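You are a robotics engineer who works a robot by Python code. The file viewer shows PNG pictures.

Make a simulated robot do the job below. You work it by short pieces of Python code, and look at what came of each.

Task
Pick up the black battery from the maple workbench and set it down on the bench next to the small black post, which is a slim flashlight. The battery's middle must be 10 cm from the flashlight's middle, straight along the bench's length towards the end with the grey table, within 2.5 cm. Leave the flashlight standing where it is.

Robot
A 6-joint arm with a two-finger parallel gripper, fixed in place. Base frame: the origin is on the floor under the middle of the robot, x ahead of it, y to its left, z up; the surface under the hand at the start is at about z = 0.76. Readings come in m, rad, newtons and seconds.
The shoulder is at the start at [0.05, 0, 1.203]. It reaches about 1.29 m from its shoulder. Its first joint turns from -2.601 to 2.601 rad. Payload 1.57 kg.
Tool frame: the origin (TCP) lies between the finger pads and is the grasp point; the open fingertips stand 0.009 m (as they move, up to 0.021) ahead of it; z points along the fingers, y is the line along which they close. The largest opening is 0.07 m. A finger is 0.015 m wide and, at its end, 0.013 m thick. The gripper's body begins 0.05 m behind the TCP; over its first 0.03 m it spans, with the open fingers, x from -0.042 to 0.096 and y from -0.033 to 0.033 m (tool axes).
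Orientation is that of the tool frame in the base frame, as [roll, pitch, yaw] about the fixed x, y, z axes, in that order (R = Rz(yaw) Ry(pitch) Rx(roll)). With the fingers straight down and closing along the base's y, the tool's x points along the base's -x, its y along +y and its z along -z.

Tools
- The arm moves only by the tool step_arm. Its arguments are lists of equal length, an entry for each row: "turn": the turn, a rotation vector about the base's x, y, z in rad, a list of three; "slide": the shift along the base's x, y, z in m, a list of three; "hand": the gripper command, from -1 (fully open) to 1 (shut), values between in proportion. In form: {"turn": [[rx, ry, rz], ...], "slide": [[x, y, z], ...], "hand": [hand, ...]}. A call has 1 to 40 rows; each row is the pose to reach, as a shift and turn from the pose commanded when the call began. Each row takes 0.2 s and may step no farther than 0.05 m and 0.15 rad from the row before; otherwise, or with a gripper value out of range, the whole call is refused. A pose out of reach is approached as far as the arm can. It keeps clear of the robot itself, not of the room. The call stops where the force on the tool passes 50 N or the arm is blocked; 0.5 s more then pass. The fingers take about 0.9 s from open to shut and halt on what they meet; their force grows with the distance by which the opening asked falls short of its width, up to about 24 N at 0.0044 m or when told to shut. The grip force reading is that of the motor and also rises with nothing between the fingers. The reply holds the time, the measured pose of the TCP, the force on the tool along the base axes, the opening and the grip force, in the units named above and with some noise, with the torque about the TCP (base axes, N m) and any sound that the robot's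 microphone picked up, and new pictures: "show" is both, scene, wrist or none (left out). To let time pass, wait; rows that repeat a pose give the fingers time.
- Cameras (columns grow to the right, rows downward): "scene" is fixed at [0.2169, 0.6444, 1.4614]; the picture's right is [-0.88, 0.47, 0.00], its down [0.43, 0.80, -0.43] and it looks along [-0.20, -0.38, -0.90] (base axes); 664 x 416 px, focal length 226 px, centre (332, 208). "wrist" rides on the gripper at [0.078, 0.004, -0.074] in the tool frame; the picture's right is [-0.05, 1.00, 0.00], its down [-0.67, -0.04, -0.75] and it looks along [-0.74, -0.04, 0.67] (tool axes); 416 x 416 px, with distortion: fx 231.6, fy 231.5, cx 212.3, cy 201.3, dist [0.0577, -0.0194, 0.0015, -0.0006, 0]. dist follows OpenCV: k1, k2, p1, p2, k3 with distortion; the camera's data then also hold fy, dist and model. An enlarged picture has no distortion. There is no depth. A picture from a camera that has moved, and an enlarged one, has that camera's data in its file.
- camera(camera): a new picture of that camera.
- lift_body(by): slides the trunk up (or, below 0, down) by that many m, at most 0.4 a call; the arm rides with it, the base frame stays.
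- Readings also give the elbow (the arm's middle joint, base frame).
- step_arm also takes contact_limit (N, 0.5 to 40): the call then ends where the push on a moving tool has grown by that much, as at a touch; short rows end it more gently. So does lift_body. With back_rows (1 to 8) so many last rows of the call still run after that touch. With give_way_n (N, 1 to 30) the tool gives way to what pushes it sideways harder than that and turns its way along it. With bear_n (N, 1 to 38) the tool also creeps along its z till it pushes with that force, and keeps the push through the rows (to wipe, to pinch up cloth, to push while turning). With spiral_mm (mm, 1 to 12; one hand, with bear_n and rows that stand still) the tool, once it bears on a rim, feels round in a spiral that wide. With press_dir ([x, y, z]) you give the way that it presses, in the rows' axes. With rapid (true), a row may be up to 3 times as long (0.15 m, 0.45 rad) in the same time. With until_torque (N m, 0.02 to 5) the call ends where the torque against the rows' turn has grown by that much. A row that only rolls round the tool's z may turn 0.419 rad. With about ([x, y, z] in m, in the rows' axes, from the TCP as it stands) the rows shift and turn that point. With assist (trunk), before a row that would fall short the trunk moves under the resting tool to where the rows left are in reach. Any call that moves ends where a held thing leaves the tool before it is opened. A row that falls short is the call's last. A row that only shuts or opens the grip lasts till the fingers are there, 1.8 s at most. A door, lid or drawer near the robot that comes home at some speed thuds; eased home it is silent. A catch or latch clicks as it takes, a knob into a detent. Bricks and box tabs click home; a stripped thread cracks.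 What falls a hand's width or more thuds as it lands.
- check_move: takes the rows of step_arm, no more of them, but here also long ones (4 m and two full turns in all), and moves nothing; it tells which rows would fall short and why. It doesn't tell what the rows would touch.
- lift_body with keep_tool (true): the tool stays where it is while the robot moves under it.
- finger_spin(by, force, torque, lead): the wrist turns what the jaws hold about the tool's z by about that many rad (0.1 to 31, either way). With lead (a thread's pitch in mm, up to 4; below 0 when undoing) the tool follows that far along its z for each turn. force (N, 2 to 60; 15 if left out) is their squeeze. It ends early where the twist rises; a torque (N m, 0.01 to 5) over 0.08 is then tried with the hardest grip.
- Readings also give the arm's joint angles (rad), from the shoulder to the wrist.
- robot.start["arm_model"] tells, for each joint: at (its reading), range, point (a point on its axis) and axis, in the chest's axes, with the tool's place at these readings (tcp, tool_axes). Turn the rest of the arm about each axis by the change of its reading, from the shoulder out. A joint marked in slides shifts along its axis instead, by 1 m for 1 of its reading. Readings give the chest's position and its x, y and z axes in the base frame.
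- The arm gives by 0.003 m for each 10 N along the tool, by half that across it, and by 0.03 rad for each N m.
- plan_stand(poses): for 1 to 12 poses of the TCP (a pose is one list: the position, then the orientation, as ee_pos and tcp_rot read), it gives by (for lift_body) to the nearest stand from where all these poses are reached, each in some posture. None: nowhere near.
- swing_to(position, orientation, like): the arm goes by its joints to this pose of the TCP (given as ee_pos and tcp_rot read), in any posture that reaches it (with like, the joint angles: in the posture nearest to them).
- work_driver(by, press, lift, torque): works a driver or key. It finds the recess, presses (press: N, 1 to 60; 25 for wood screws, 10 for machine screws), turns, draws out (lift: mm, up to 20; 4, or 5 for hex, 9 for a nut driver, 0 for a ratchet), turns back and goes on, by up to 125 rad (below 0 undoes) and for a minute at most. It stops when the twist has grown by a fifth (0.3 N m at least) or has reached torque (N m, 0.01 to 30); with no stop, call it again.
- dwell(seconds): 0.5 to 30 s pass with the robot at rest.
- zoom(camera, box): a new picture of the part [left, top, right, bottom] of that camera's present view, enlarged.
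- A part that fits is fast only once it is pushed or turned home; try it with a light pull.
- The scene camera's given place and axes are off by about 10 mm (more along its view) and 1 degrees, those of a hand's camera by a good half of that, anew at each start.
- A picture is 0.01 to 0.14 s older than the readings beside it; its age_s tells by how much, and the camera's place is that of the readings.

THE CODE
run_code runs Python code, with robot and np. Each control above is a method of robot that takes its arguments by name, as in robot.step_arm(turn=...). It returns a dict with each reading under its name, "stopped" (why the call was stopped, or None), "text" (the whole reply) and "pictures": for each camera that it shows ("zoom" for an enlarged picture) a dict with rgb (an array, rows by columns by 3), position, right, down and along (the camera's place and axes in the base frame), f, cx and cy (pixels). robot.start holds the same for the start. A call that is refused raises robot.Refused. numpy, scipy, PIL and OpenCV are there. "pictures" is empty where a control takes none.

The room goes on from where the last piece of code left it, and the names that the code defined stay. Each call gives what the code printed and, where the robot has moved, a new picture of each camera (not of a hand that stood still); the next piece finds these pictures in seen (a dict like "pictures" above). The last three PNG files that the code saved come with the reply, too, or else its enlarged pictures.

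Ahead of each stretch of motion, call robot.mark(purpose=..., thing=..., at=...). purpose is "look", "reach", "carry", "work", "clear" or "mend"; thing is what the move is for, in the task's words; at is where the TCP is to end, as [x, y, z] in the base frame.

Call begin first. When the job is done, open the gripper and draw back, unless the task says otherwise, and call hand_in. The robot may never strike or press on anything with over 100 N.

Request:
begin()

```text
The code runs in /workdir/runs/start0.
clock: 0.0
ee_pos: [0.4459, 0.5068, 1.0164]
tcp_rot: [-3.141, 0.0, -3.14]
force: [-0.3, -0.3, -0.2]
moment: [0.03, 0.0, 0.01]
opening: 0.0696
grasp_force: 0.1
joint angles: [-0.909, 0.0, 0.082, 0.082, 0.0, -1.571, 0.909]
elbow: [0.3816, 0.4287, 1.2037]
trunk travel left (down, up): [-0.698, 0.272]
chest position: [-0.0003, 0.0006, 1.2031]
chest axes: [[1.0, 0.0, 0.0], [0.0, 1.0, -0.0001], [0.0, 0.0001, 1.0]]
at 0 s; pictures: scene, wrist
```

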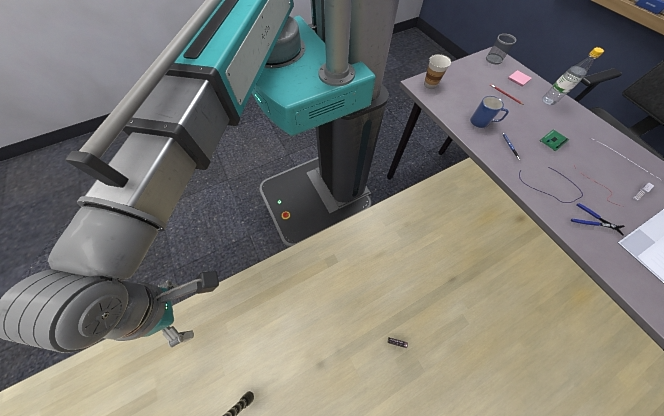

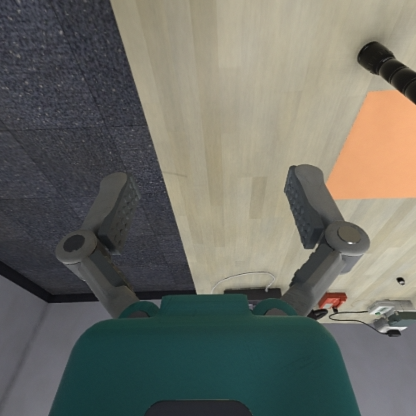

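```python
from PIL import Image
s=robot.start
print({k:v for k,v in s.items() if k not in('pictures',)})
for c,p in s['pictures'].items():
    print(c,{k:v for k,v in p.items() if k!='rgb'})
z1=robot.zoom(camera='scene',box=[368,322,428,362])
z2=robot.zoom(camera='scene',box=[200,366,280,416])
z3=robot.zoom(camera='wrist',box=[316,20,416,120])
for z in (z1,z2,z3):
    p=z['pictures']['zoom']; print({k:v for k,v in p.items() if k!='rgb'},p['rgb'].shape)
```

```text
{'stopped': None, 'text': 'clock: 0.0\nee_pos: [0.4459, 0.5068, 1.0164]\ntcp_rot: [-3.141, 0.0, -3.14]\nforce: [-0.3, -0.3, -0.2]\nmoment: [0.03, 0.0, 0.01]\nopening: 0.0696\ngrasp_force: 0.1\njoint angles: [-0.909, 0.0, 0.082, 0.082, 0.0, -1.571, 0.909]\nelbow: [0.3816, 0.4287, 1.2037]\ntrunk travel left (down, up): [-0.698, 0.272]\nchest position: [-0.0003, 0.0006, 1.2031]\nchest axes: [[1.0, 0.0, 0.0], [0.0, 1.0, -0.0001], [0.0, 0.0001, 1.0]]', 'clock': 0.0, 'ee_pos': [0.4459, 0.5068, 1.0164], 'tcp_rot': [-3.141, 0.0, -3.14], 'force': [-0.3, -0.3, -0.2], 'moment': [0.03, 0.0, 0.01], 'opening': 0.0696, 'grasp_force': 0.1, 'joint angles': [-0.909, 0.0, 0.082, 0.082, 0.0, -1.571, 0.909], 'elbow': [0.3816, 0.4287, 1.2037], 'trunk travel left (down, up)': [-0.698, 0.272], 'chest position': [-0.0003, 0.0006, 1.2031], 'chest axes': [[1.0, 0.0, 0.0], [0.0, 1.0, -0.0001], [0.0, 0.0001, 1.0]], 'arm_model': {'at': [-0.90914, 0.0, 0.08151, 0.08151, -0.00017, -1.56992, 0.90914], 'range': [[-2.56563, 2.56563], [0.0, 0.0], [0.0, 0.31416], [0.0, 0.31416], [-2.86234, 2.86234], [-2.00713, 2.00713], [-3.00197, 3.00197]], 'point': [[0.05, -0.0001, -0.1098], [0.05, -0.0001, 0.0002], [0.3213, 0.3482, 0.0002], [0.3836, 0.4283, 0.0002], [0.3836, 0.4283, 0.0002], [0.4451, 0.5072, 0.0002], [0.4451, 0.5072, -0.0648]], 'axis': [[0.0,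 0.0001, -1.0], [0.0, 0.0, 0.0], [0.6145, 0.7889, 0.0001], [0.6145, 0.7889, 0.0001], [0.6145, 0.7889, 0.0001], [0.7889, -0.6145, 0.0001], [0.0006, 0.0006, -1.0]], 'slides': [False, False, True, True, False, False, False], 'tcp': [0.4452, 0.5073, -0.1859], 'tool_axes': [[-1.0, 0.0001, -0.0006], [0.0001, 1.0, 0.0006], [0.0006, 0.0006, -1.0]]}}
scene {'position': array([0.2169, 0.6444, 1.4614]), 'right': array([-0.8802,  0.4745,  0.    ]), 'down': array([ 0.4291,  0.7959, -0.427 ]), 'along': array([-0.2026, -0.3759, -0.9042]), 'f': 226.1, 'cx': 332.0, 'cy': 208.0, 'age_s': 0.078}
wrist {'position': array([0.3665, 0.5121, 1.0879]), 'right': array([5.410e-02, 9.986e-01, 6.000e-04]), 'down': array([ 0.6658, -0.0365,  0.7452]), 'along': array([ 0.7441, -0.0398, -0.6669]), 'f': 231.6, 'cx': 212.3, 'cy': 201.3, 'fy': 231.5, 'dist': array([ 0.0577, -0.0194,  0.0015, -0.0006,  0.    ]), 'model': 'radial', 'age_s': 0.101}
{'position': array([0.2169, 0.6444, 1.4614]), 'right': array([-0.8802,  0.4745,  0.    ]), 'down': array([ 0.4291,  0.7959, -0.427 ]), 'along': array([-0.2026, -0.3759, -0.9042]), 'f': 2351.4, 'cx': -354.4, 'cy': -1185.6, 'age_s': 0.078} (416, 664, 3)
{'position': array([0.2169, 0.6444, 1.4614]), 'right': array([-0.8802,  0.4745,  0.    ]), 'down': array([ 0.4291,  0.7959, -0.427 ]), 'along': array([-0.2026, -0.3759, -0.9042]), 'f': 1876.6, 'cx': 1095.6, 'cy': -1310.4, 'age_s': 0.078} (416, 664, 3)
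{'position': array([0.3665, 0.5121, 1.0879]), 'right': array([5.410e-02, 9.986e-01, 6.000e-04]), 'down': array([ 0.6658, -0.0365,  0.7452]), 'along': array([ 0.7441, -0.0398, -0.6669]), 'f': 990.4, 'cx': -429.6, 'cy': 753.7, 'age_s': 0.101} (416, 416, 3)
at 0 s; pictures: 002_zoom.png, 003_zoom.png, 004_zoom.png
```

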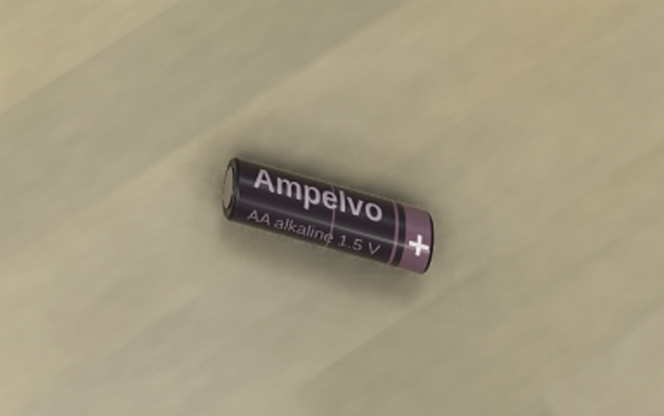

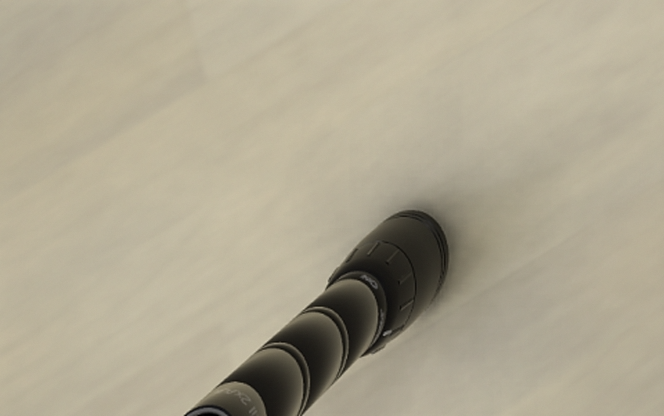

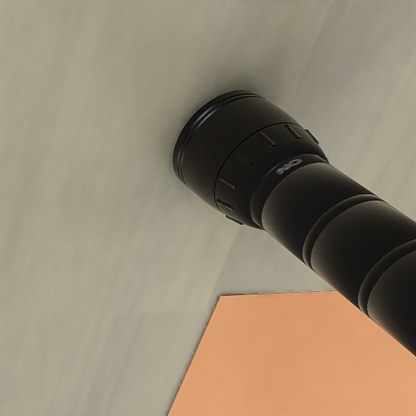

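```python
import cv2
def ray(p,u,v):
    if 'dist' in p and p.get('dist') is not None:
        K=np.array([[p['f'],0,p['cx']],[0,p['fy'],p['cy']],[0,0,1]])
        x,y=cv2.undistortPoints(np.array([[[u,v]]],float),K,np.array(p['dist'],float))[0,0]
    else:
        x=(u-p['cx'])/p['f'];y=(v-p['cy'])/p['f']
    d=x*np.array(p['right'])+y*np.array(p['down'])+np.array(p['along'])
    return np.array(p['position']),d/np.linalg.norm(d)
def onz(p,u,v,z=0.76):
    o,d=ray(p,u,v); return o+d*(z-o[2])/d[2]
def proj(p,X):
    X=np.atleast_2d(X)-np.array(p['position'])
    c=np.stack([X@p['right'],X@p['down'],X@p['along']],1)
    if 'dist' in p:
        K=np.array([[p['f'],0,p['cx']],[0,p['fy'],p['cy']],[0,0,1]])
        return cv2.projectPoints(c,np.zeros(3),np.zeros(3),K,np.array(p['dist'],float))[0][:,0]
    return np.stack([c[:,0]/c[:,2]*p['f']+p['cx'],c[:,1]/c[:,2]*p['f']+p['cy']],1)
P1,P2,P3=[z['pictures']['zoom'] for z in (z1,z2,z3)]
S0=s['pictures']['scene'];W0=s['pictures']['wrist']
a=onz(P1,230,188,.767);b=onz(P1,430,243,.767);print(a,b,(a+b)/2,np.linalg.norm(a-b),np.degrees(np.arctan2(*(b-a)[[1,0]])))
print('flash scene',onz(P2,405,262,.76), 'wrist',onz(P3,222,140,.76))
Image.fromarray(S0['rgb']).resize((1992,1248),Image.LANCZOS).save('s0.png')
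Image.fromarray(W0['rgb']).resize((1248,1248),Image.LANCZOS).save('w0.png')
```

```text
[0.11415526 0.76897613 0.767     ] [0.07634992 0.80310071 0.767     ] [0.09525259 0.78603842 0.767     ] 0.05092868746415208 137.929360489544
flash scene [0.48415878 0.70907444 0.76      ] wrist [0.47319662 0.69804385 0.76      ]
at 0 s; pictures: s0.png, w0.png
```

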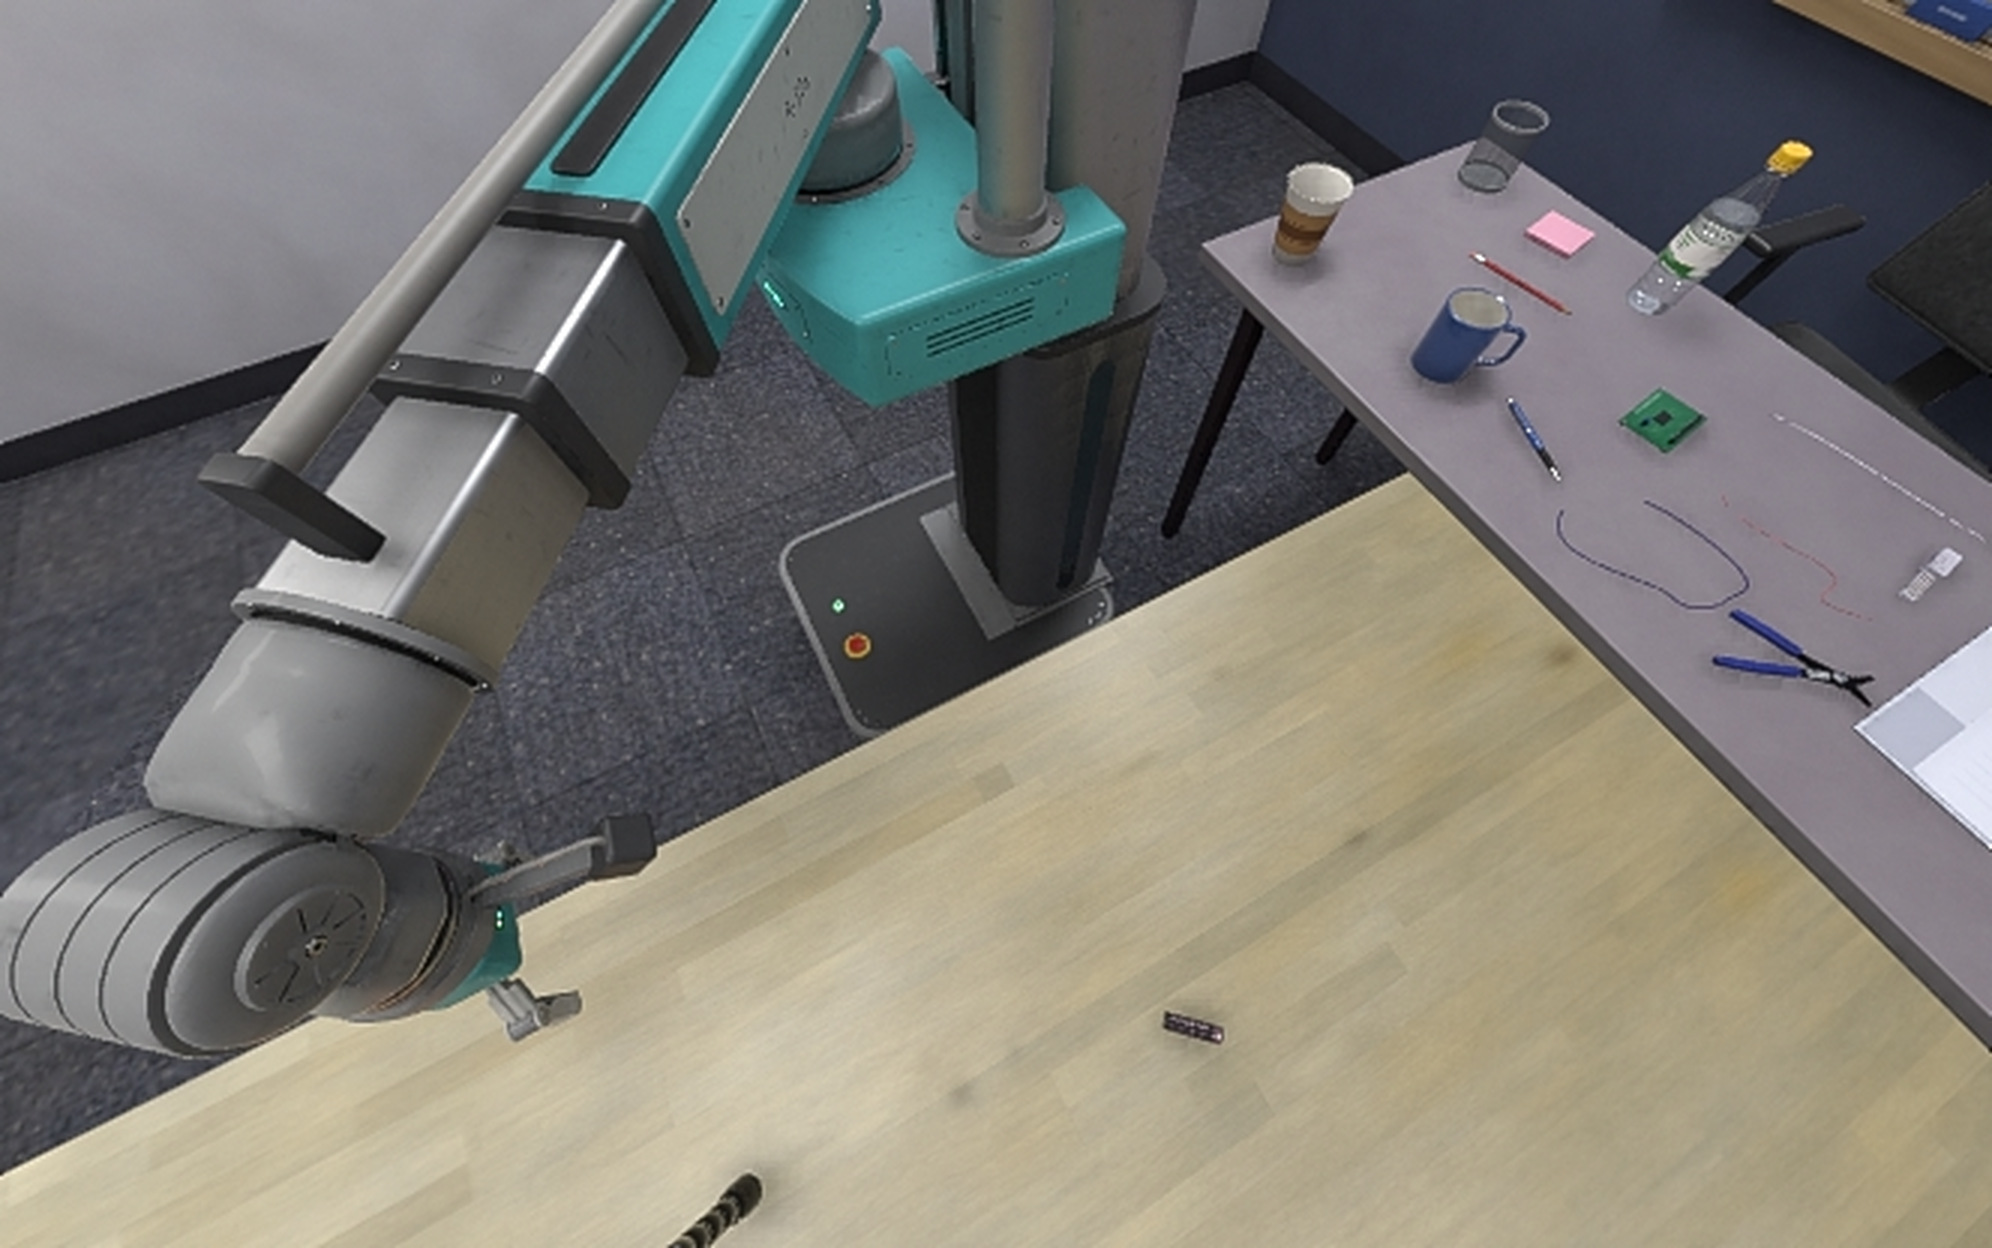

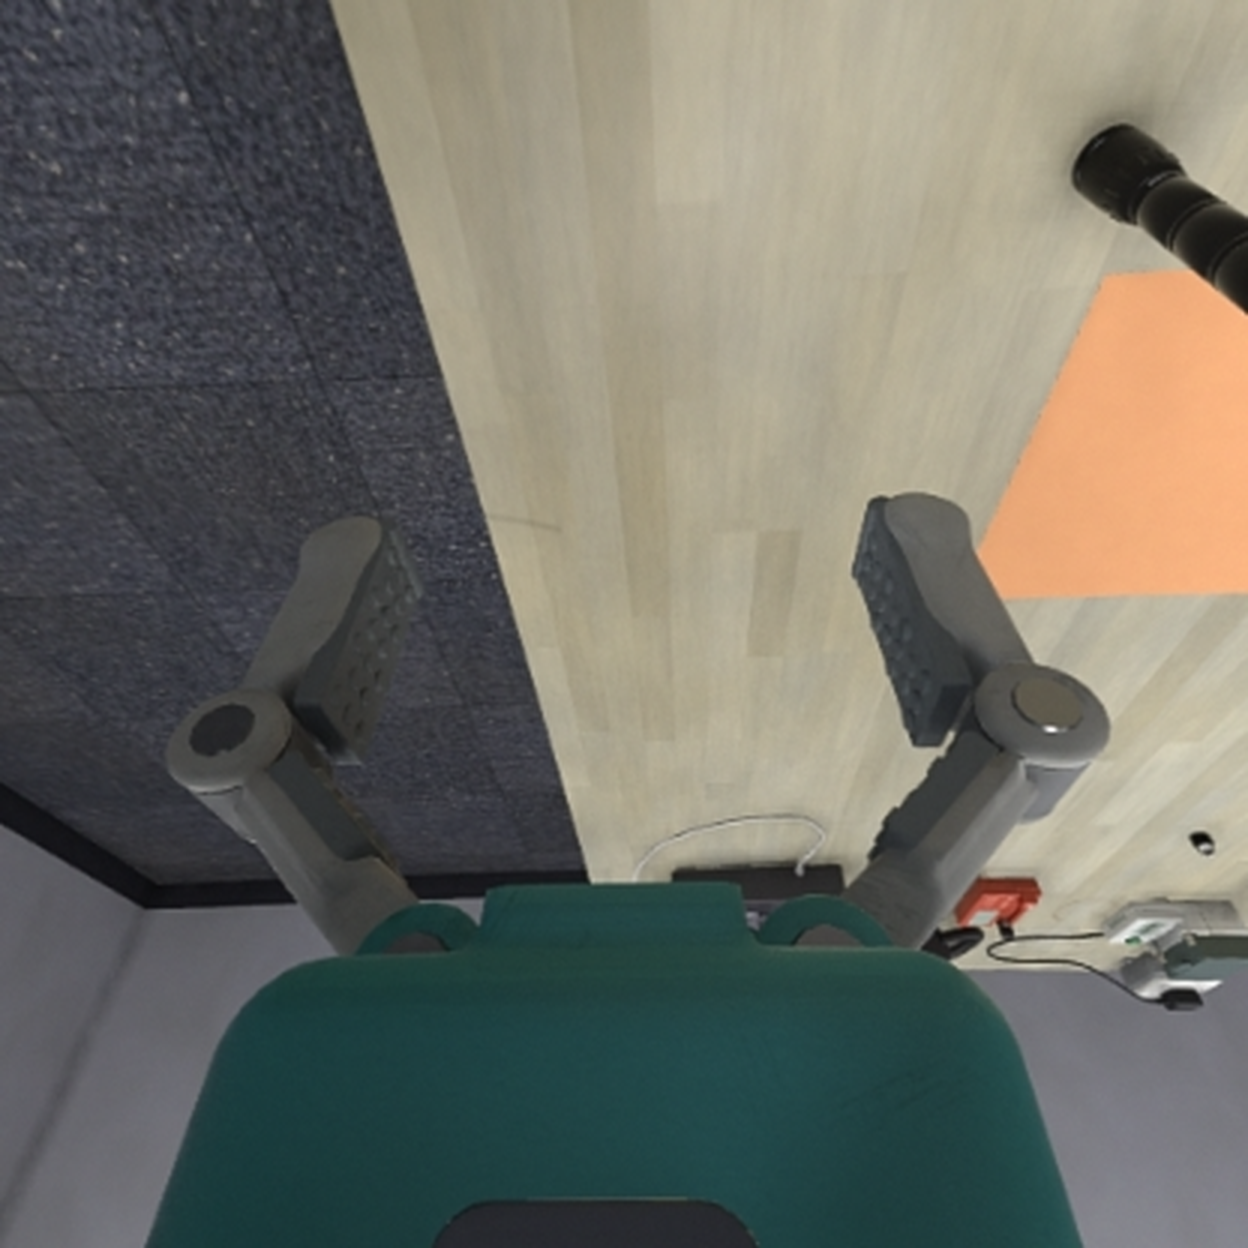

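```python
for u,v in [(0,1175),(260,1052),(660,846),(1000,676),(1408,474)]:
    print('scene edge',onz(S0,(u+.5)/3-.5,(v+.5)/3-.5))
for u,v in [(330,0),(442,375),(530,670),(589,880)]:
    print('wrist edge',onz(W0,(u+.5)/3-.5,(v+.5)/3-.5))
for u,v in [(1408,474),(1992,1050)]:
    print('end',onz(S0,(u+.5)/3-.5,(v+.5)/3-.5))
print(onz(W0,400,281))
z4=robot.zoom(camera='wrist',box=[346,260,416,340])
z5=robot.zoom(camera='scene',box=[140,290,220,360])
```

```text
scene edge [1.02412743 0.4043304  0.76      ]
scene edge [0.82914192 0.41094009 0.76      ]
scene edge [0.46867851 0.40753717 0.76      ]
scene edge [0.0863819  0.40920851 0.76      ]
scene edge [-0.50384584  0.41419481  0.76      ]
wrist edge [0.40680808 0.40166016 0.76      ]
wrist edge [0.55009994 0.40180768 0.76      ]
wrist edge [0.80452228 0.40346051 0.76      ]
wrist edge [1.24244424 0.40397184 0.76      ]
end [-0.50384584  0.41419481  0.76      ]
end [-0.51632377  1.13454722  0.76      ]
[1.15621018 1.08621701 0.76      ]
at 0 s; pictures: 005_zoom.png, 006_zoom.png
```

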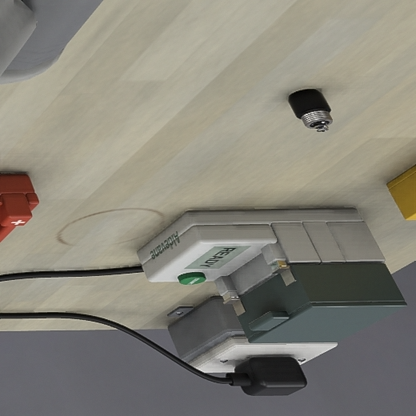

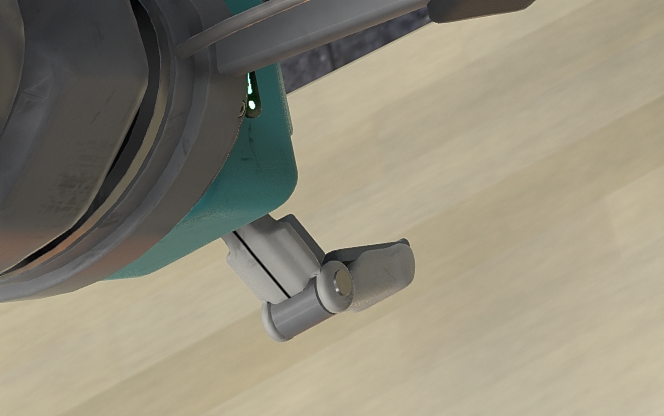

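```python
from scipy.spatial.transform import Rotation as Rot
p0=np.array(s['ee_pos'])
yaw=np.radians(-42.1)
pts=[np.array([0.093,0.782,0.86]),np.array([0.093,0.782,0.783]),np.array([0.375,0.70,0.783])]
r=robot.check_move(turn=[[0,0,yaw],[0,0,yaw],[0,0,0]],slide=[list(p-p0) for p in pts],hand=[-1,-1,-1])
print(r['text'])
R0=Rot.from_euler('xyz',s['tcp_rot'])
e=(Rot.from_rotvec([0,0,yaw])*R0).as_euler('xyz')
print(robot.plan_stand(poses=[list(pts[0])+list(e),list(pts[1])+list(e),list(pts[2])+s['tcp_rot']])['text'])
z6=robot.zoom(camera='wrist',box=[40,100,376,330])
Z6=z6['pictures']['zoom']
z7=robot.zoom(camera='scene',box=[0,190,240,370])
```

```text
would fall short: row 1, 2, 3 (row 1: the arm can't take that pose from this posture; short by 0.47 m and 0.733 rad; no clear posture reaches the last pose from here; with assist the robot looks for a place from which the rows are in reach)
by: None
at 0 s; pictures: scene, wrist, 009_zoom.png, 010_zoom.png
```

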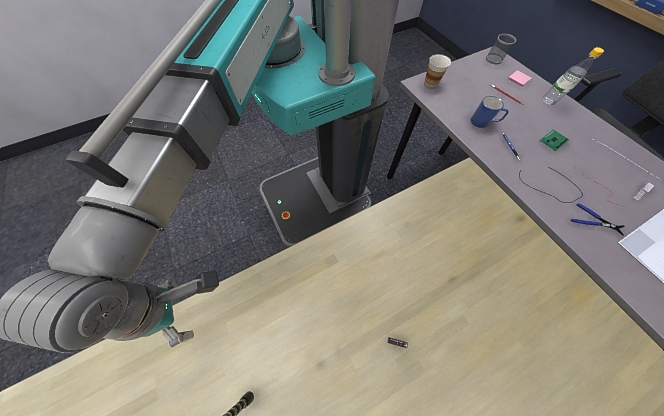

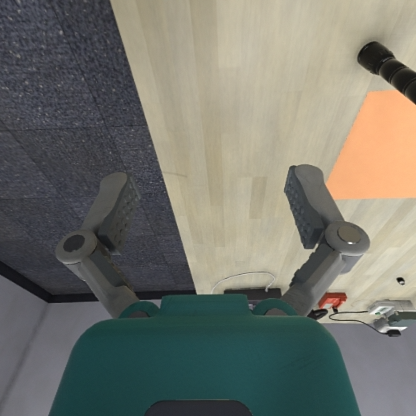

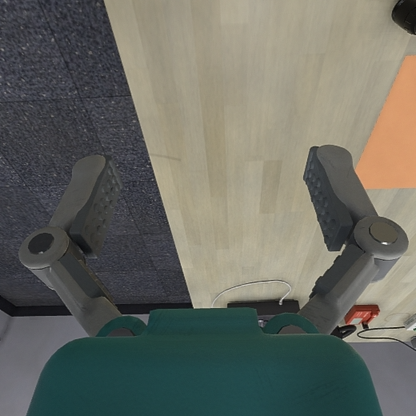

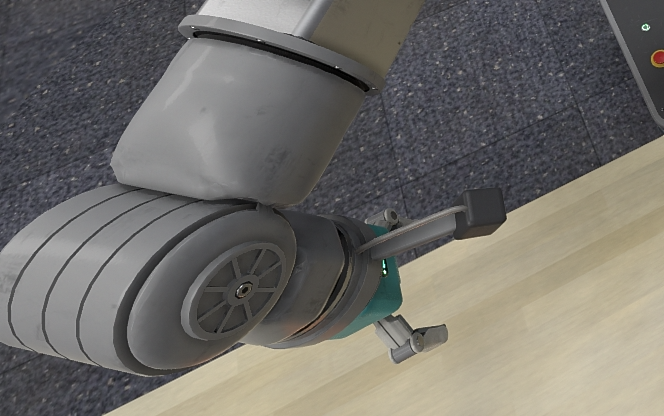

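```python
for dz in [0,-0.01,-0.02,-0.03,-0.04,-0.05,-0.07,-0.1,0.03,0.05]:
    r=robot.check_move(turn=[[0,0,yaw]],slide=[[pts[0][0]-p0[0],pts[0][1]-p0[1],dz]],hand=[-1])
    print(dz,r['text'])
for p in pts:
    print(robot.plan_stand(poses=[list(p)+list(e)])['text'])
n=14
r=robot.check_move(turn=[[0,0,yaw*(i+1)/n] for i in range(n)],slide=[list((pts[0]-p0)*(i+1)/n) for i in range(n)],hand=[-1]*n)
print(r['text'])
```

```text
0 every row is in reach
-0.01 would fall short: row 1 (row 1: the arm can't take that pose from this posture; short by 0.323 m and 0.524 rad; no clear posture reaches the last pose from here; with assist the robot looks for a place from which the rows are in reach)
-0.02 would fall short: row 1 (row 1: the arm can't take that pose from this posture; short by 0.386 m and 0.646 rad; no clear posture reaches the last pose from here; with assist the robot looks for a place from which the rows are in reach)
-0.03 would fall short: row 1 (row 1: the arm can't take that pose from this posture; short by 0.411 m and 0.663 rad; no clear posture reaches the last pose from here; with assist the robot looks for a place from which the rows are in reach)
-0.04 would fall short: row 1 (row 1: the arm can't take that pose from this posture; short by 0.424 m and 0.681 rad; no clear posture reaches the last pose from here; with assist the robot looks for a place from which the rows are in reach)
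-0.05 would fall short: row 1 (row 1: the arm can't take that pose from this posture; short by 0.428 m and 0.698 rad; the last pose is in reach with the trunk moved by -0.05 m; with assist the robot looks for a place from which the rows are in reach)
-0.07 would fall short: row 1 (row 1: the arm can't take that pose from this posture; short by 0.442 m and 0.716 rad; no clear posture reaches the last pose from here; with assist the robot looks for a place from which the rows are in reach)
-0.1 would fall short: row 1 (row 1: the arm can't take that pose from this posture; short by 0.447 m and 0.716 rad; the last pose is in reach with the trunk moved by -0.1 m; with assist the robot looks for a place from which the rows are in reach)
0.03 would fall short: row 1 (row 1: the arm can't take that pose from this posture; short by 0.424 m and 0.681 rad; no clear posture reaches the last pose from here; with assist the robot looks for a place from which the rows are in reach)
0.05 would fall short: row 1 (row 1: the arm can't take that pose from this posture; short by 0.439 m and 0.716 rad; the last pose is in reach with the trunk moved by 0.05 m; with assist the robot looks for a place from which the rows are in reach)
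by: None
by: None
by: None
would fall short: row 1, 2, 3, 4, 5, 6, 7, 8, 9, 10, 11, 12, 13, 14 (row 1: the arm can't take that pose from this posture; short by 0.03 m and 0.052 rad; no clear posture reaches the last pose from here; with assist the robot looks for a place from which the rows are in reach)
at 0 s; pictures: scene, wrist
```

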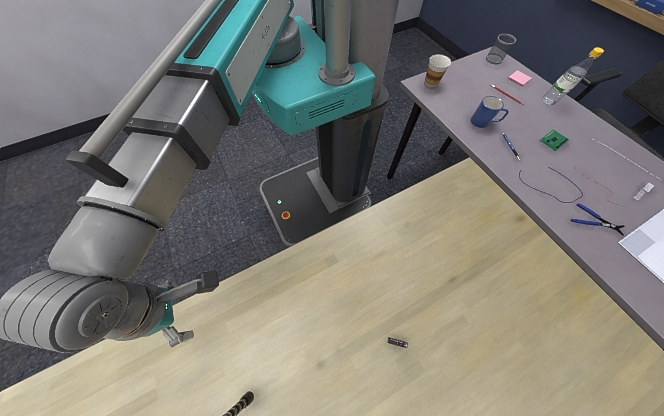

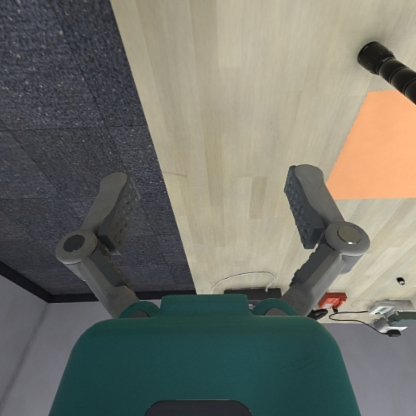

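```python
def totool(o,d,r):
    R=Rot.from_euler('xyz',r['tcp_rot']).as_matrix()
    return R.T@(o-np.array(r['ee_pos'])),R.T@d
for u,v in [(222,729),(1048,704),(383,521),(886,498),(422,592),(853,573)]:
    o,d=totool(*ray(W0,(u+.5)/3-.5,(v+.5)/3-.5),s)
    print((u,v),[np.round(o+d*(x-o[0])/d[0],4) for x in (0.0075,-0.0075)])
from scipy.optimize import least_squares
def circ(P,px,z):
    X=np.array([onz(P,u,v,z)[:2] for u,v in px])
    f=least_squares(lambda q:np.linalg.norm(X-q[:2],axis=1)-q[2],[*X.mean(0),.012]);return f.x,np.abs(f.fun).max()
zz=robot.zoom(camera='wrist',box=[345,28,405,88]);P8=zz['pictures']['zoom']
zz=robot.zoom(camera='scene',box=[224,384,272,414]);P9=zz['pictures']['zoom']
g=lambda a:(255*(a/255.)**0.6).astype(np.uint8)
Image.fromarray(g(P8['rgb'])).resize((832,832),Image.LANCZOS).save('a.png')
Image.fromarray(g(P9['rgb'])).resize((1328,832),Image.LANCZOS).save('b.png')
```

```text
(222, 729) [array([ 0.0075, -0.0496, -0.0248]), array([-0.0075, -0.0611, -0.0151])]
(1048, 704) [array([ 0.0075,  0.0495, -0.025 ]), array([-0.0075,  0.0587, -0.0153])]
(383, 521) [array([ 0.0075, -0.0392,  0.013 ]), array([-0.0075, -0.0485,  0.0306])]
(886, 498) [array([0.0075, 0.0401, 0.0133]), array([-0.0075,  0.0473,  0.031 ])]
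(422, 592) [array([ 0.0075, -0.0297, -0.003 ]), array([-0.0075, -0.037 ,  0.0113])]
(853, 573) [array([ 0.0075,  0.0318, -0.0026]), array([-0.0075,  0.0374,  0.0118])]
at 0 s; pictures: a.png, b.png
```

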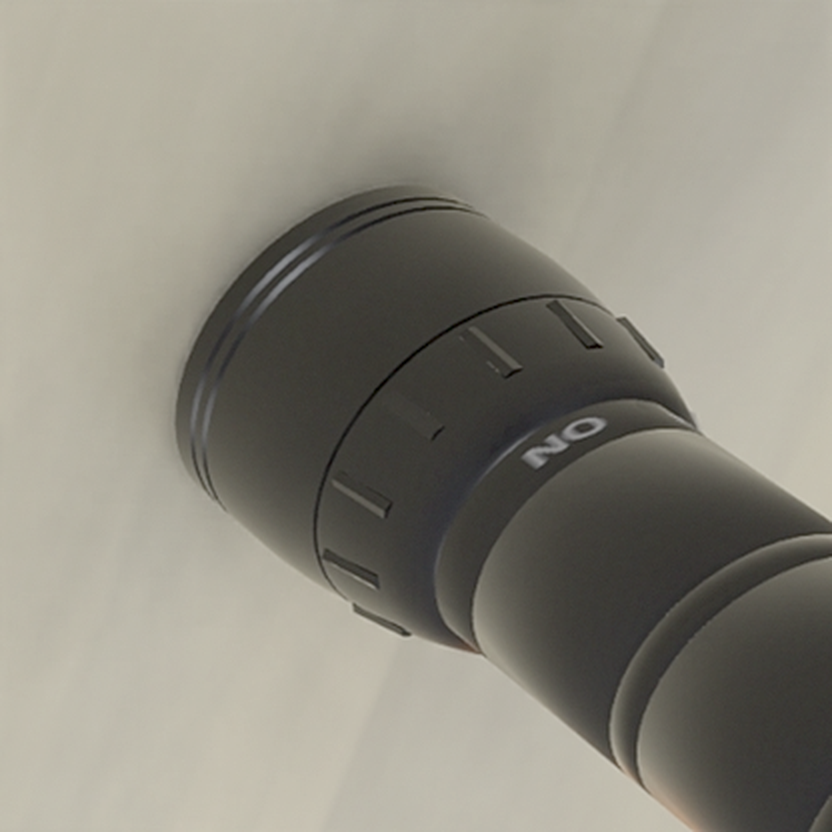

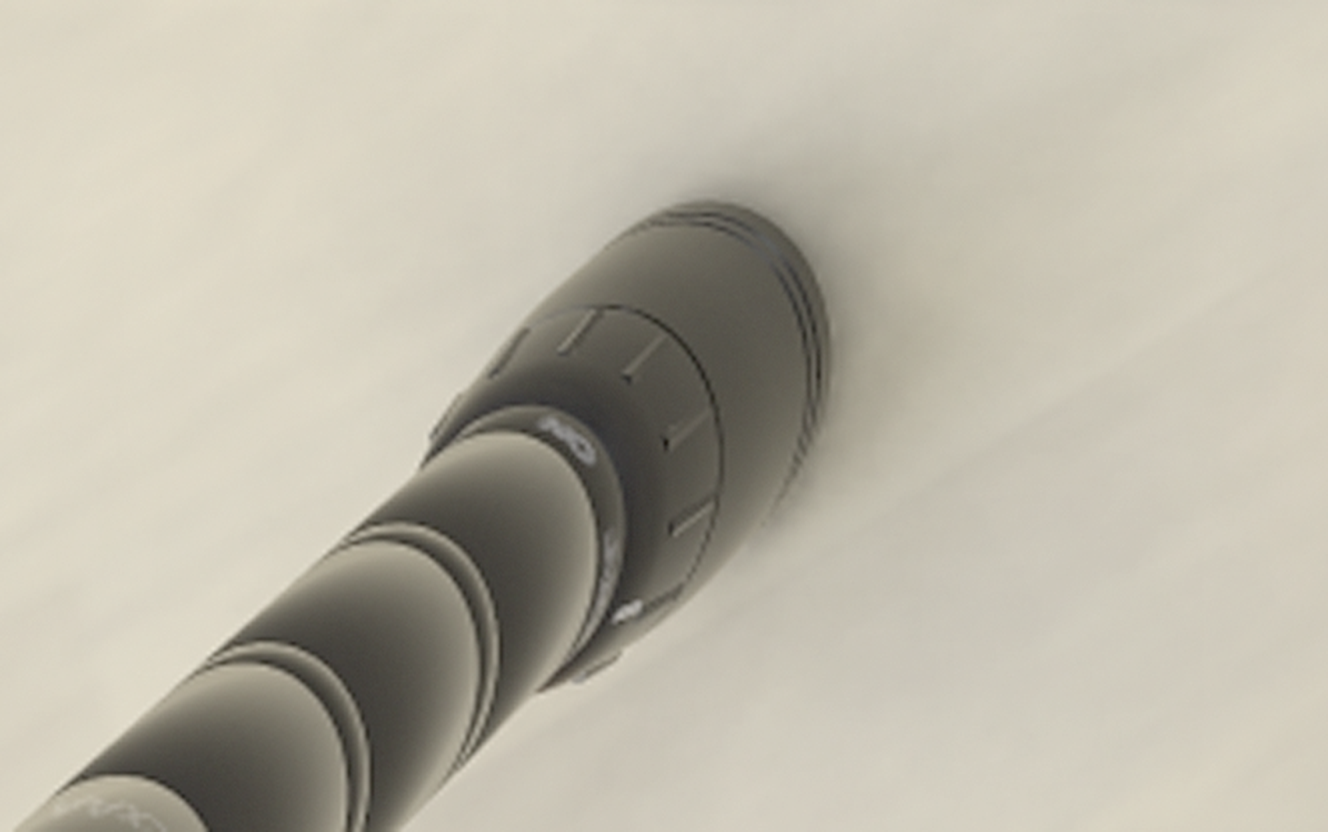

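```python
h=lambda L:[((u+.5)/2-.5,(v+.5)/2-.5) for u,v in L]
fw=h([(190,470),(176,420),(190,355),(232,285),(290,228),(350,194),(400,184),(445,192)])
fs=h([(660,210),(710,200),(760,217),(800,260),(825,320),(830,370),(820,430)])
for z in (0.75,0.76,0.77):
    print(z,circ(P8,fw,z),circ(P9,fs,z))
```

```text
0.75 (array([0.47623945, 0.70308023, 0.01301223]), np.float64(0.00011548433389471126)) (array([0.48909282, 0.71072772, 0.01355952]), np.float64(0.00014672112867098776))
0.76 (array([0.47299176, 0.69742825, 0.01262714]), np.float64(0.00011206662660303256)) (array([0.48526667, 0.70979537, 0.01336892]), np.float64(0.0001446587007423502))
0.77 (array([0.46974407, 0.69177628, 0.01224205]), np.float64(0.0001086489193097527)) (array([0.48144051, 0.70886301, 0.01317831]), np.float64(0.00014259627281092667))
at 0 s; pictures: none, as the robot has not moved
```

```python
def glide(d,rz,h0,h1,n,**k):
    t=np.arange(1,n+1)/n; w=t*t*(3-2*t)
    return robot.step_arm(turn=[[0,0,float(rz*a)] for a in w],slide=[[float(d[0]*a),float(d[1]*a),0.0] for a in w],hand=[float(h0+(h1-h0)*a) for a in w],**k)
B=np.array([0.085,0.775])
robot.mark(purpose='reach',thing='black battery',at=[B[0],B[1],0.783])
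r1=glide(B-p0[:2],yaw,-1,-0.14,15,show='both')
print(r1['text'])
W1=r1['pictures']['wrist']
c=proj(W1,[*B,0.767])[0];print(c)
zz=robot.zoom(camera='wrist',box=[int(c[0]-45),max(0,int(c[1]-45)),int(c[0]+45),max(0,int(c[1]-45))+90]);Q1=zz['pictures']['zoom']
```

```text
clock: 3.4
ee_pos: [0.0833, 0.7769, 1.0155]
tcp_rot: [3.139, 0.002, 2.41]
force: [0.5, 0.2, -0.2]
moment: [0.0, 0.03, -0.03]
opening: 0.0399
grasp_force: 0.1
joint angles: [-1.529, 0.0, 0.148, 0.148, -0.002, -1.571, 2.262]
elbow: [0.0788, 0.675, 1.202]
joints allow a turn about the tool's z of: [0.698, -5.236]
trunk travel left (down, up): [-0.698, 0.272]
chest position: [-0.0005, 0.0007, 1.2031]
chest axes: [[1.0, 0.0, 0.0001], [0.0, 1.0, -0.0001], [-0.0001, 0.0001, 1.0]]
[211.9437008   41.66363433]
at 3 s; pictures: scene, wrist, 030_zoom.png
```

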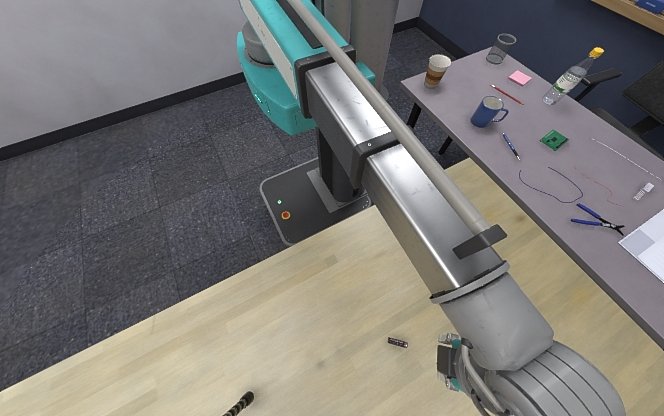

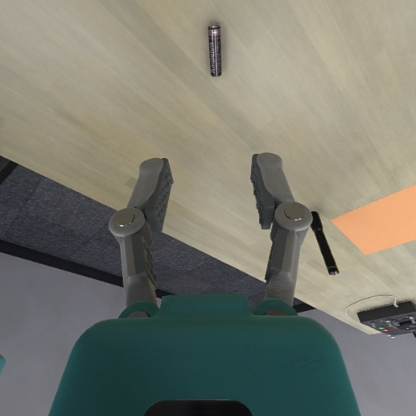

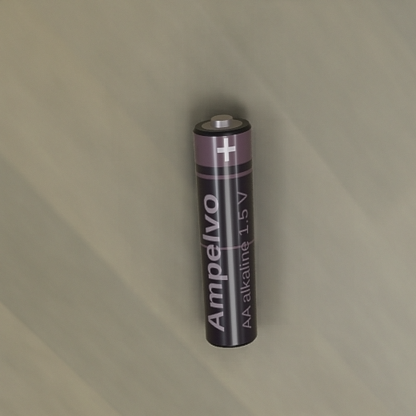

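```python
zz=robot.zoom(camera='wrist',box=[180,16,250,86]);Q1=zz['pictures']['zoom']
zz=robot.zoom(camera='wrist',box=[285,202,365,282]);Q2=zz['pictures']['zoom']
Image.fromarray(g(Q1['rgb'])).resize((832,832),Image.LANCZOS).save('a.png')
Image.fromarray(g(Q2['rgb'])).resize((832,832),Image.LANCZOS).save('b.png')
print(proj(Q2,[[0.473,0.6974,0.76],[0.473,0.6974,0.89]])*2)
```

```text
[[262.10935567 118.46943703]
 [462.01551115 679.92303578]]
at 3 s; pictures: a.png, b.png
```

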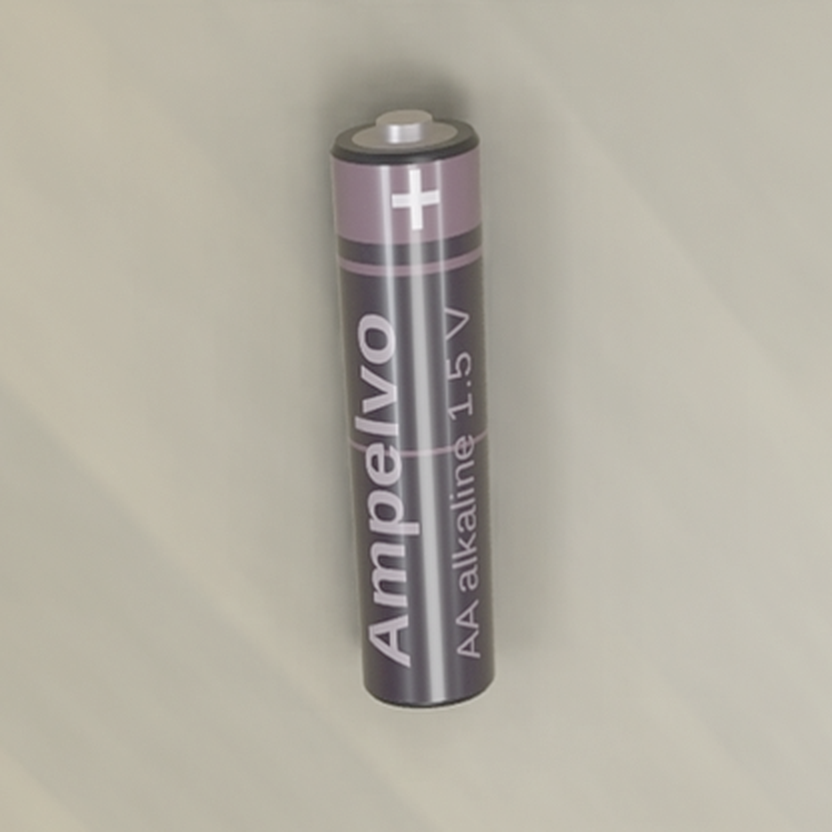

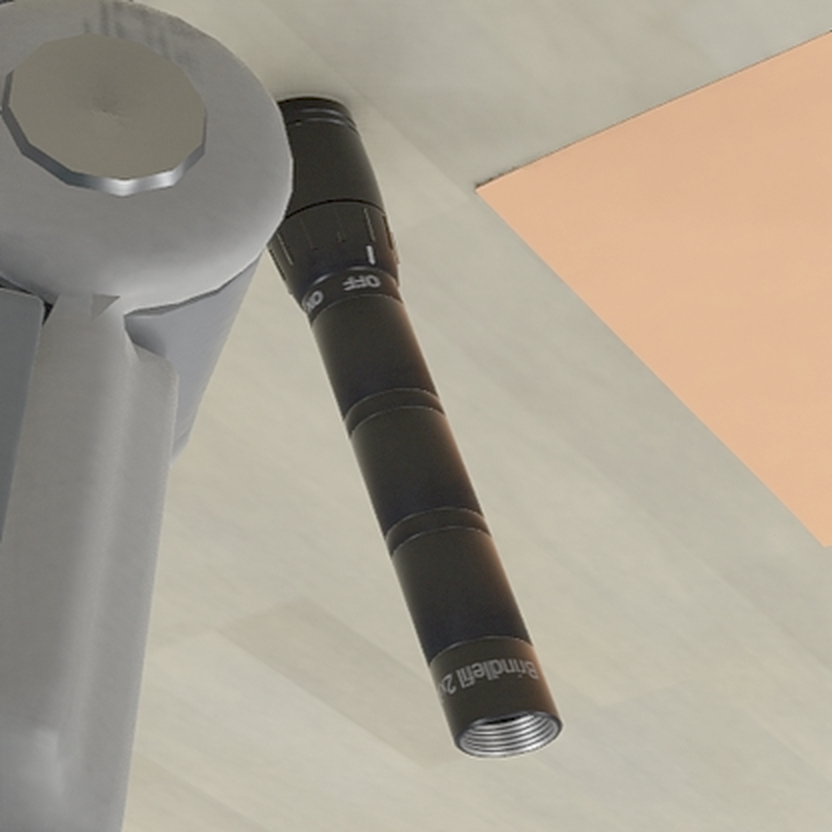

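```python
for z in (0.757,0.767,0.777):
    a,b=[onz(Q1,*q,z) for q in h([(405,143),(429,682)])]
    l,rr=[onz(Q1,*q,z) for q in h([(347,435),(488,428)])]
    print(z,(a+b)/2,np.linalg.norm(a-b),np.degrees(np.arctan2(*(a-b)[[1,0]])),np.linalg.norm(l-rr))
f2=onz(Q2,*h([(303,128)])[0]);print('flash',f2)
o,d=ray(Q2,*h([(509,735)])[0]);t=np.linalg.norm(f2[:2]-o[:2])/np.linalg.norm(d[:2]);print('top',o+t*d)
print('paper corner',onz(Q2,*h([(476,187)])[0]),onz(P3,220,295))
for u,v in [(122,218),(294.5,212)]:
    o,d=totool(*ray(W1,u,v),r1); print(o+d*(0.0075-o[0])/d[0])
print(totool(*ray(W1,212,201),r1),totool(*ray(W0,212,201),s))
```

```text
0.757 [0.09743198 0.76815266 0.757     ] 0.049711356784333555 138.46809554602126 0.014837072601603756
0.767 [0.09531754 0.77009044 0.767     ] 0.0482189714110422 138.46809554602135 0.014391648626773262
0.777 [0.0932031  0.77202821 0.777     ] 0.0467265860377509 138.46809554602132 0.01394622465194276
flash [0.48209979 0.70213796 0.76      ]
top [0.4813082  0.69940964 0.89832645]
paper corner [0.52931402 0.71939278 0.76      ] [0.51923516 0.71697472 0.76      ]
[ 0.0075     -0.03562827 -0.01787006]
[ 0.0075      0.03209038 -0.01766028]
(array([ 0.07902161,  0.00410369, -0.0747478 ]), array([-0.743203  , -0.04142731,  0.66778221])) (array([ 0.07939146,  0.00538407, -0.0715032 ]), array([-0.74309047, -0.04183338,  0.66788212]))
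at 3 s; pictures: none, as the robot has not moved
```

```python
robot.mark(purpose='reach',thing='black battery',at=[0.09,0.773,0.783])
r2=robot.lift_body(by=-0.19);print(r2['text'])
W2=robot.camera(camera='wrist')['pictures']['wrist']
c=proj(W2,[0.093,0.772,0.767])[0];print(c)
zz=robot.zoom(camera='wrist',box=[int(c[0]-55),int(c[1]-55),int(c[0]+55),int(c[1]+55)]);Q3=zz['pictures']['zoom']
Image.fromarray(g(Q3['rgb'])).resize((832,832),Image.LANCZOS).save('a.png')
Image.fromarray(g(W2['rgb'])).resize((1248,1248),Image.LANCZOS).save('b.png')
print({k:v for k,v in W2.items() if k!='rgb'},{k:v for k,v in Q3.items() if k!='rgb'})
```

```text
clock: 6.0
ee_pos: [0.0831, 0.7769, 0.8266]
tcp_rot: [3.14, -0.001, 2.41]
force: [-0.5, -0.2, 0.1]
moment: [-0.01, -0.01, -0.01]
opening: 0.0399
grasp_force: 0.1
joint angles: [-1.529, 0.0, 0.148, 0.148, -0.002, -1.571, 2.26]
elbow: [0.0801, 0.6765, 1.0109]
trunk travel left (down, up): [-0.508, 0.462]
chest position: [-0.0025, 0.0, 1.0123]
chest axes: [[1.0, 0.0, 0.0001], [0.0, 1.0, -0.0001], [-0.0001, 0.0001, 1.0]]
[216.97212741 143.63127868]
{'position': array([0.0271, 0.8332, 0.8985]), 'right': array([0.7065, 0.7077, 0.001 ]), 'down': array([ 0.4702, -0.4704,  0.7467]), 'along': array([ 0.529 , -0.5271, -0.6651]), 'f': 231.6, 'cx': 212.3, 'cy': 201.3, 'fy': 231.5, 'dist': array([ 0.0577, -0.0194,  0.0015, -0.0006,  0.    ]), 'model': 'radial', 'age_s': 0.089} {'position': array([0.0271, 0.8332, 0.8985]), 'right': array([0.7065, 0.7077, 0.001 ]), 'down': array([ 0.4702, -0.4704,  0.7467]), 'along': array([ 0.529 , -0.5271, -0.6651]), 'f': 878.9, 'cx': 193.9, 'cy': 427.0, 'age_s': 0.089}
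at 6 s; pictures: scene, wrist, a.png, b.png
```

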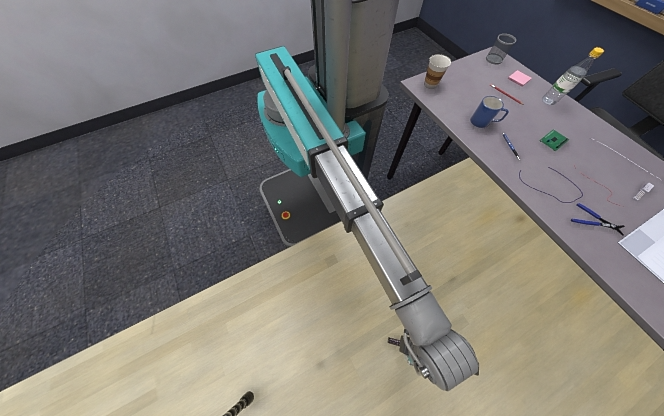

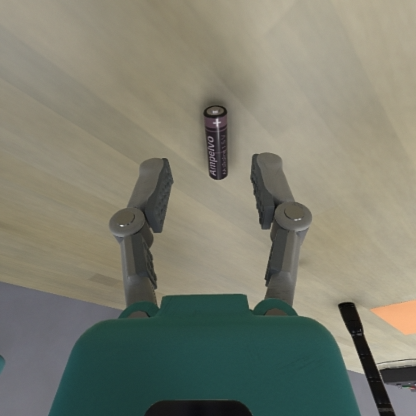

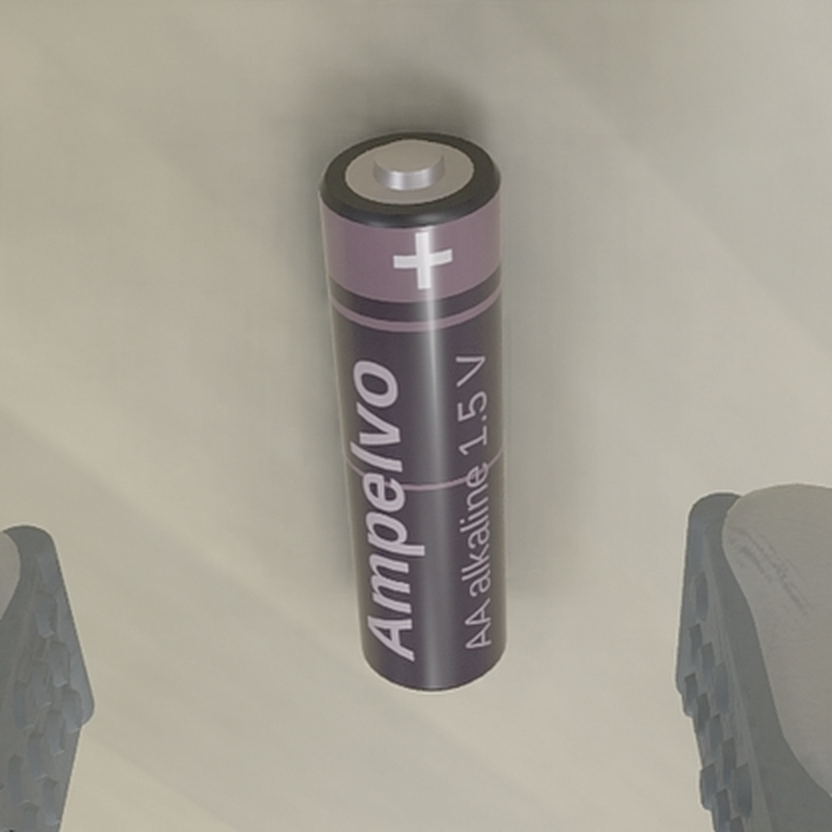

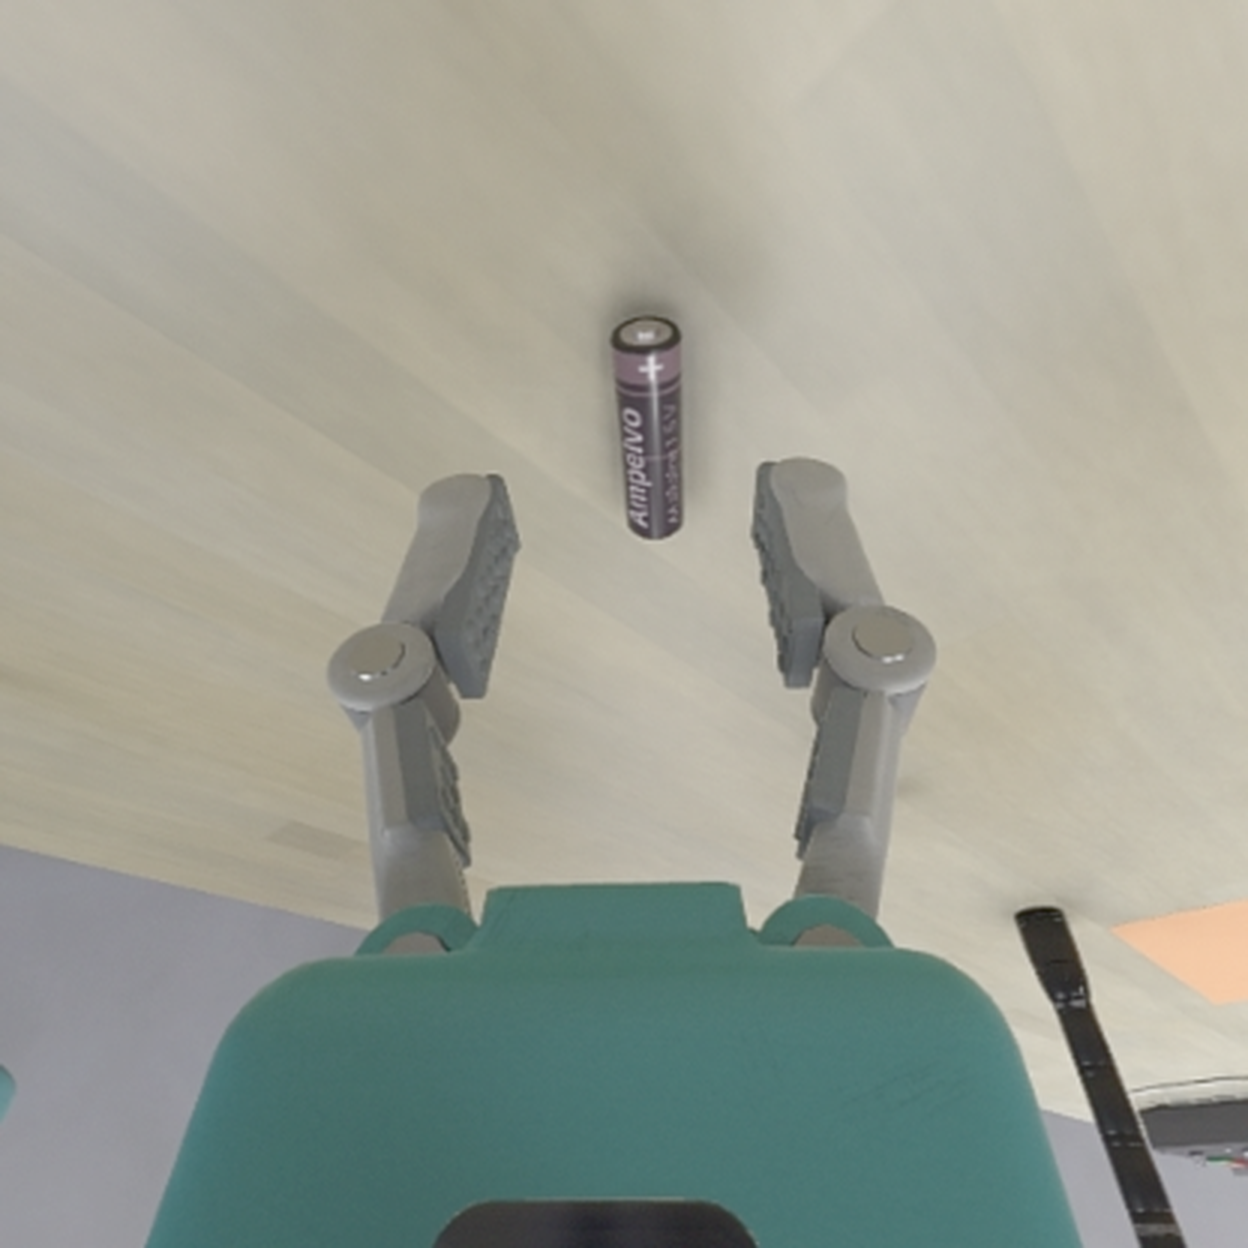

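```python
zz=robot.zoom(camera='wrist',box=[325,280,385,340]);Q4=zz['pictures']['zoom']
Image.fromarray(g(Q4['rgb'])).resize((832,832),Image.LANCZOS).save('a.png')
zz=robot.zoom(camera='wrist',box=[100,90,320,310]);Q5=zz['pictures']['zoom']
Image.fromarray(g(Q5['rgb'])).resize((1248,1248),Image.LANCZOS).save('b.png')
def tri(rs):
    A=sum(np.eye(3)-np.outer(d,d) for o,d in rs);b=sum((np.eye(3)-np.outer(d,d))@o for o,d in rs);return np.linalg.solve(A,b)
for qa,qb in [((405,139),(410,172)),((417.5,432),(423,447)),((429,682),(434,648))]:
    print(tri([ray(Q1,*h([qa])[0]),ray(Q3,*h([qb])[0])]))
for z in (0.762,0.767,0.772):
    a,b=[onz(Q3,*q,z) for q in h([(410,172),(434,648)])]
    l,rr=[onz(Q3,*q,z) for q in h([(343,451),(504,443)])]
    print(z,(a+b)/2,np.linalg.norm(a-b),np.degrees(np.arctan2(*(a-b)[[1,0]])),np.linalg.norm(l-rr))
print(zz['text'])
```

```text
[0.07759382 0.78562974 0.76294065]
[0.09542567 0.76976163 0.76670541]
[0.1133396  0.75393505 0.76673209]
0.762 [0.09709913 0.76809763 0.762     ] 0.05149913606282698 138.33554510827375 0.014928532793918247
0.767 [0.09453506 0.77048233 0.767     ] 0.049612720822430394 138.33554510827375 0.014381700090844248
0.772 [0.09197099 0.77286704 0.772     ] 0.04772630558203387 138.33554510827366 0.013834867387770332
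1.91 times; it has an f, cx and cy of its own
at 6 s; pictures: a.png, b.png
```

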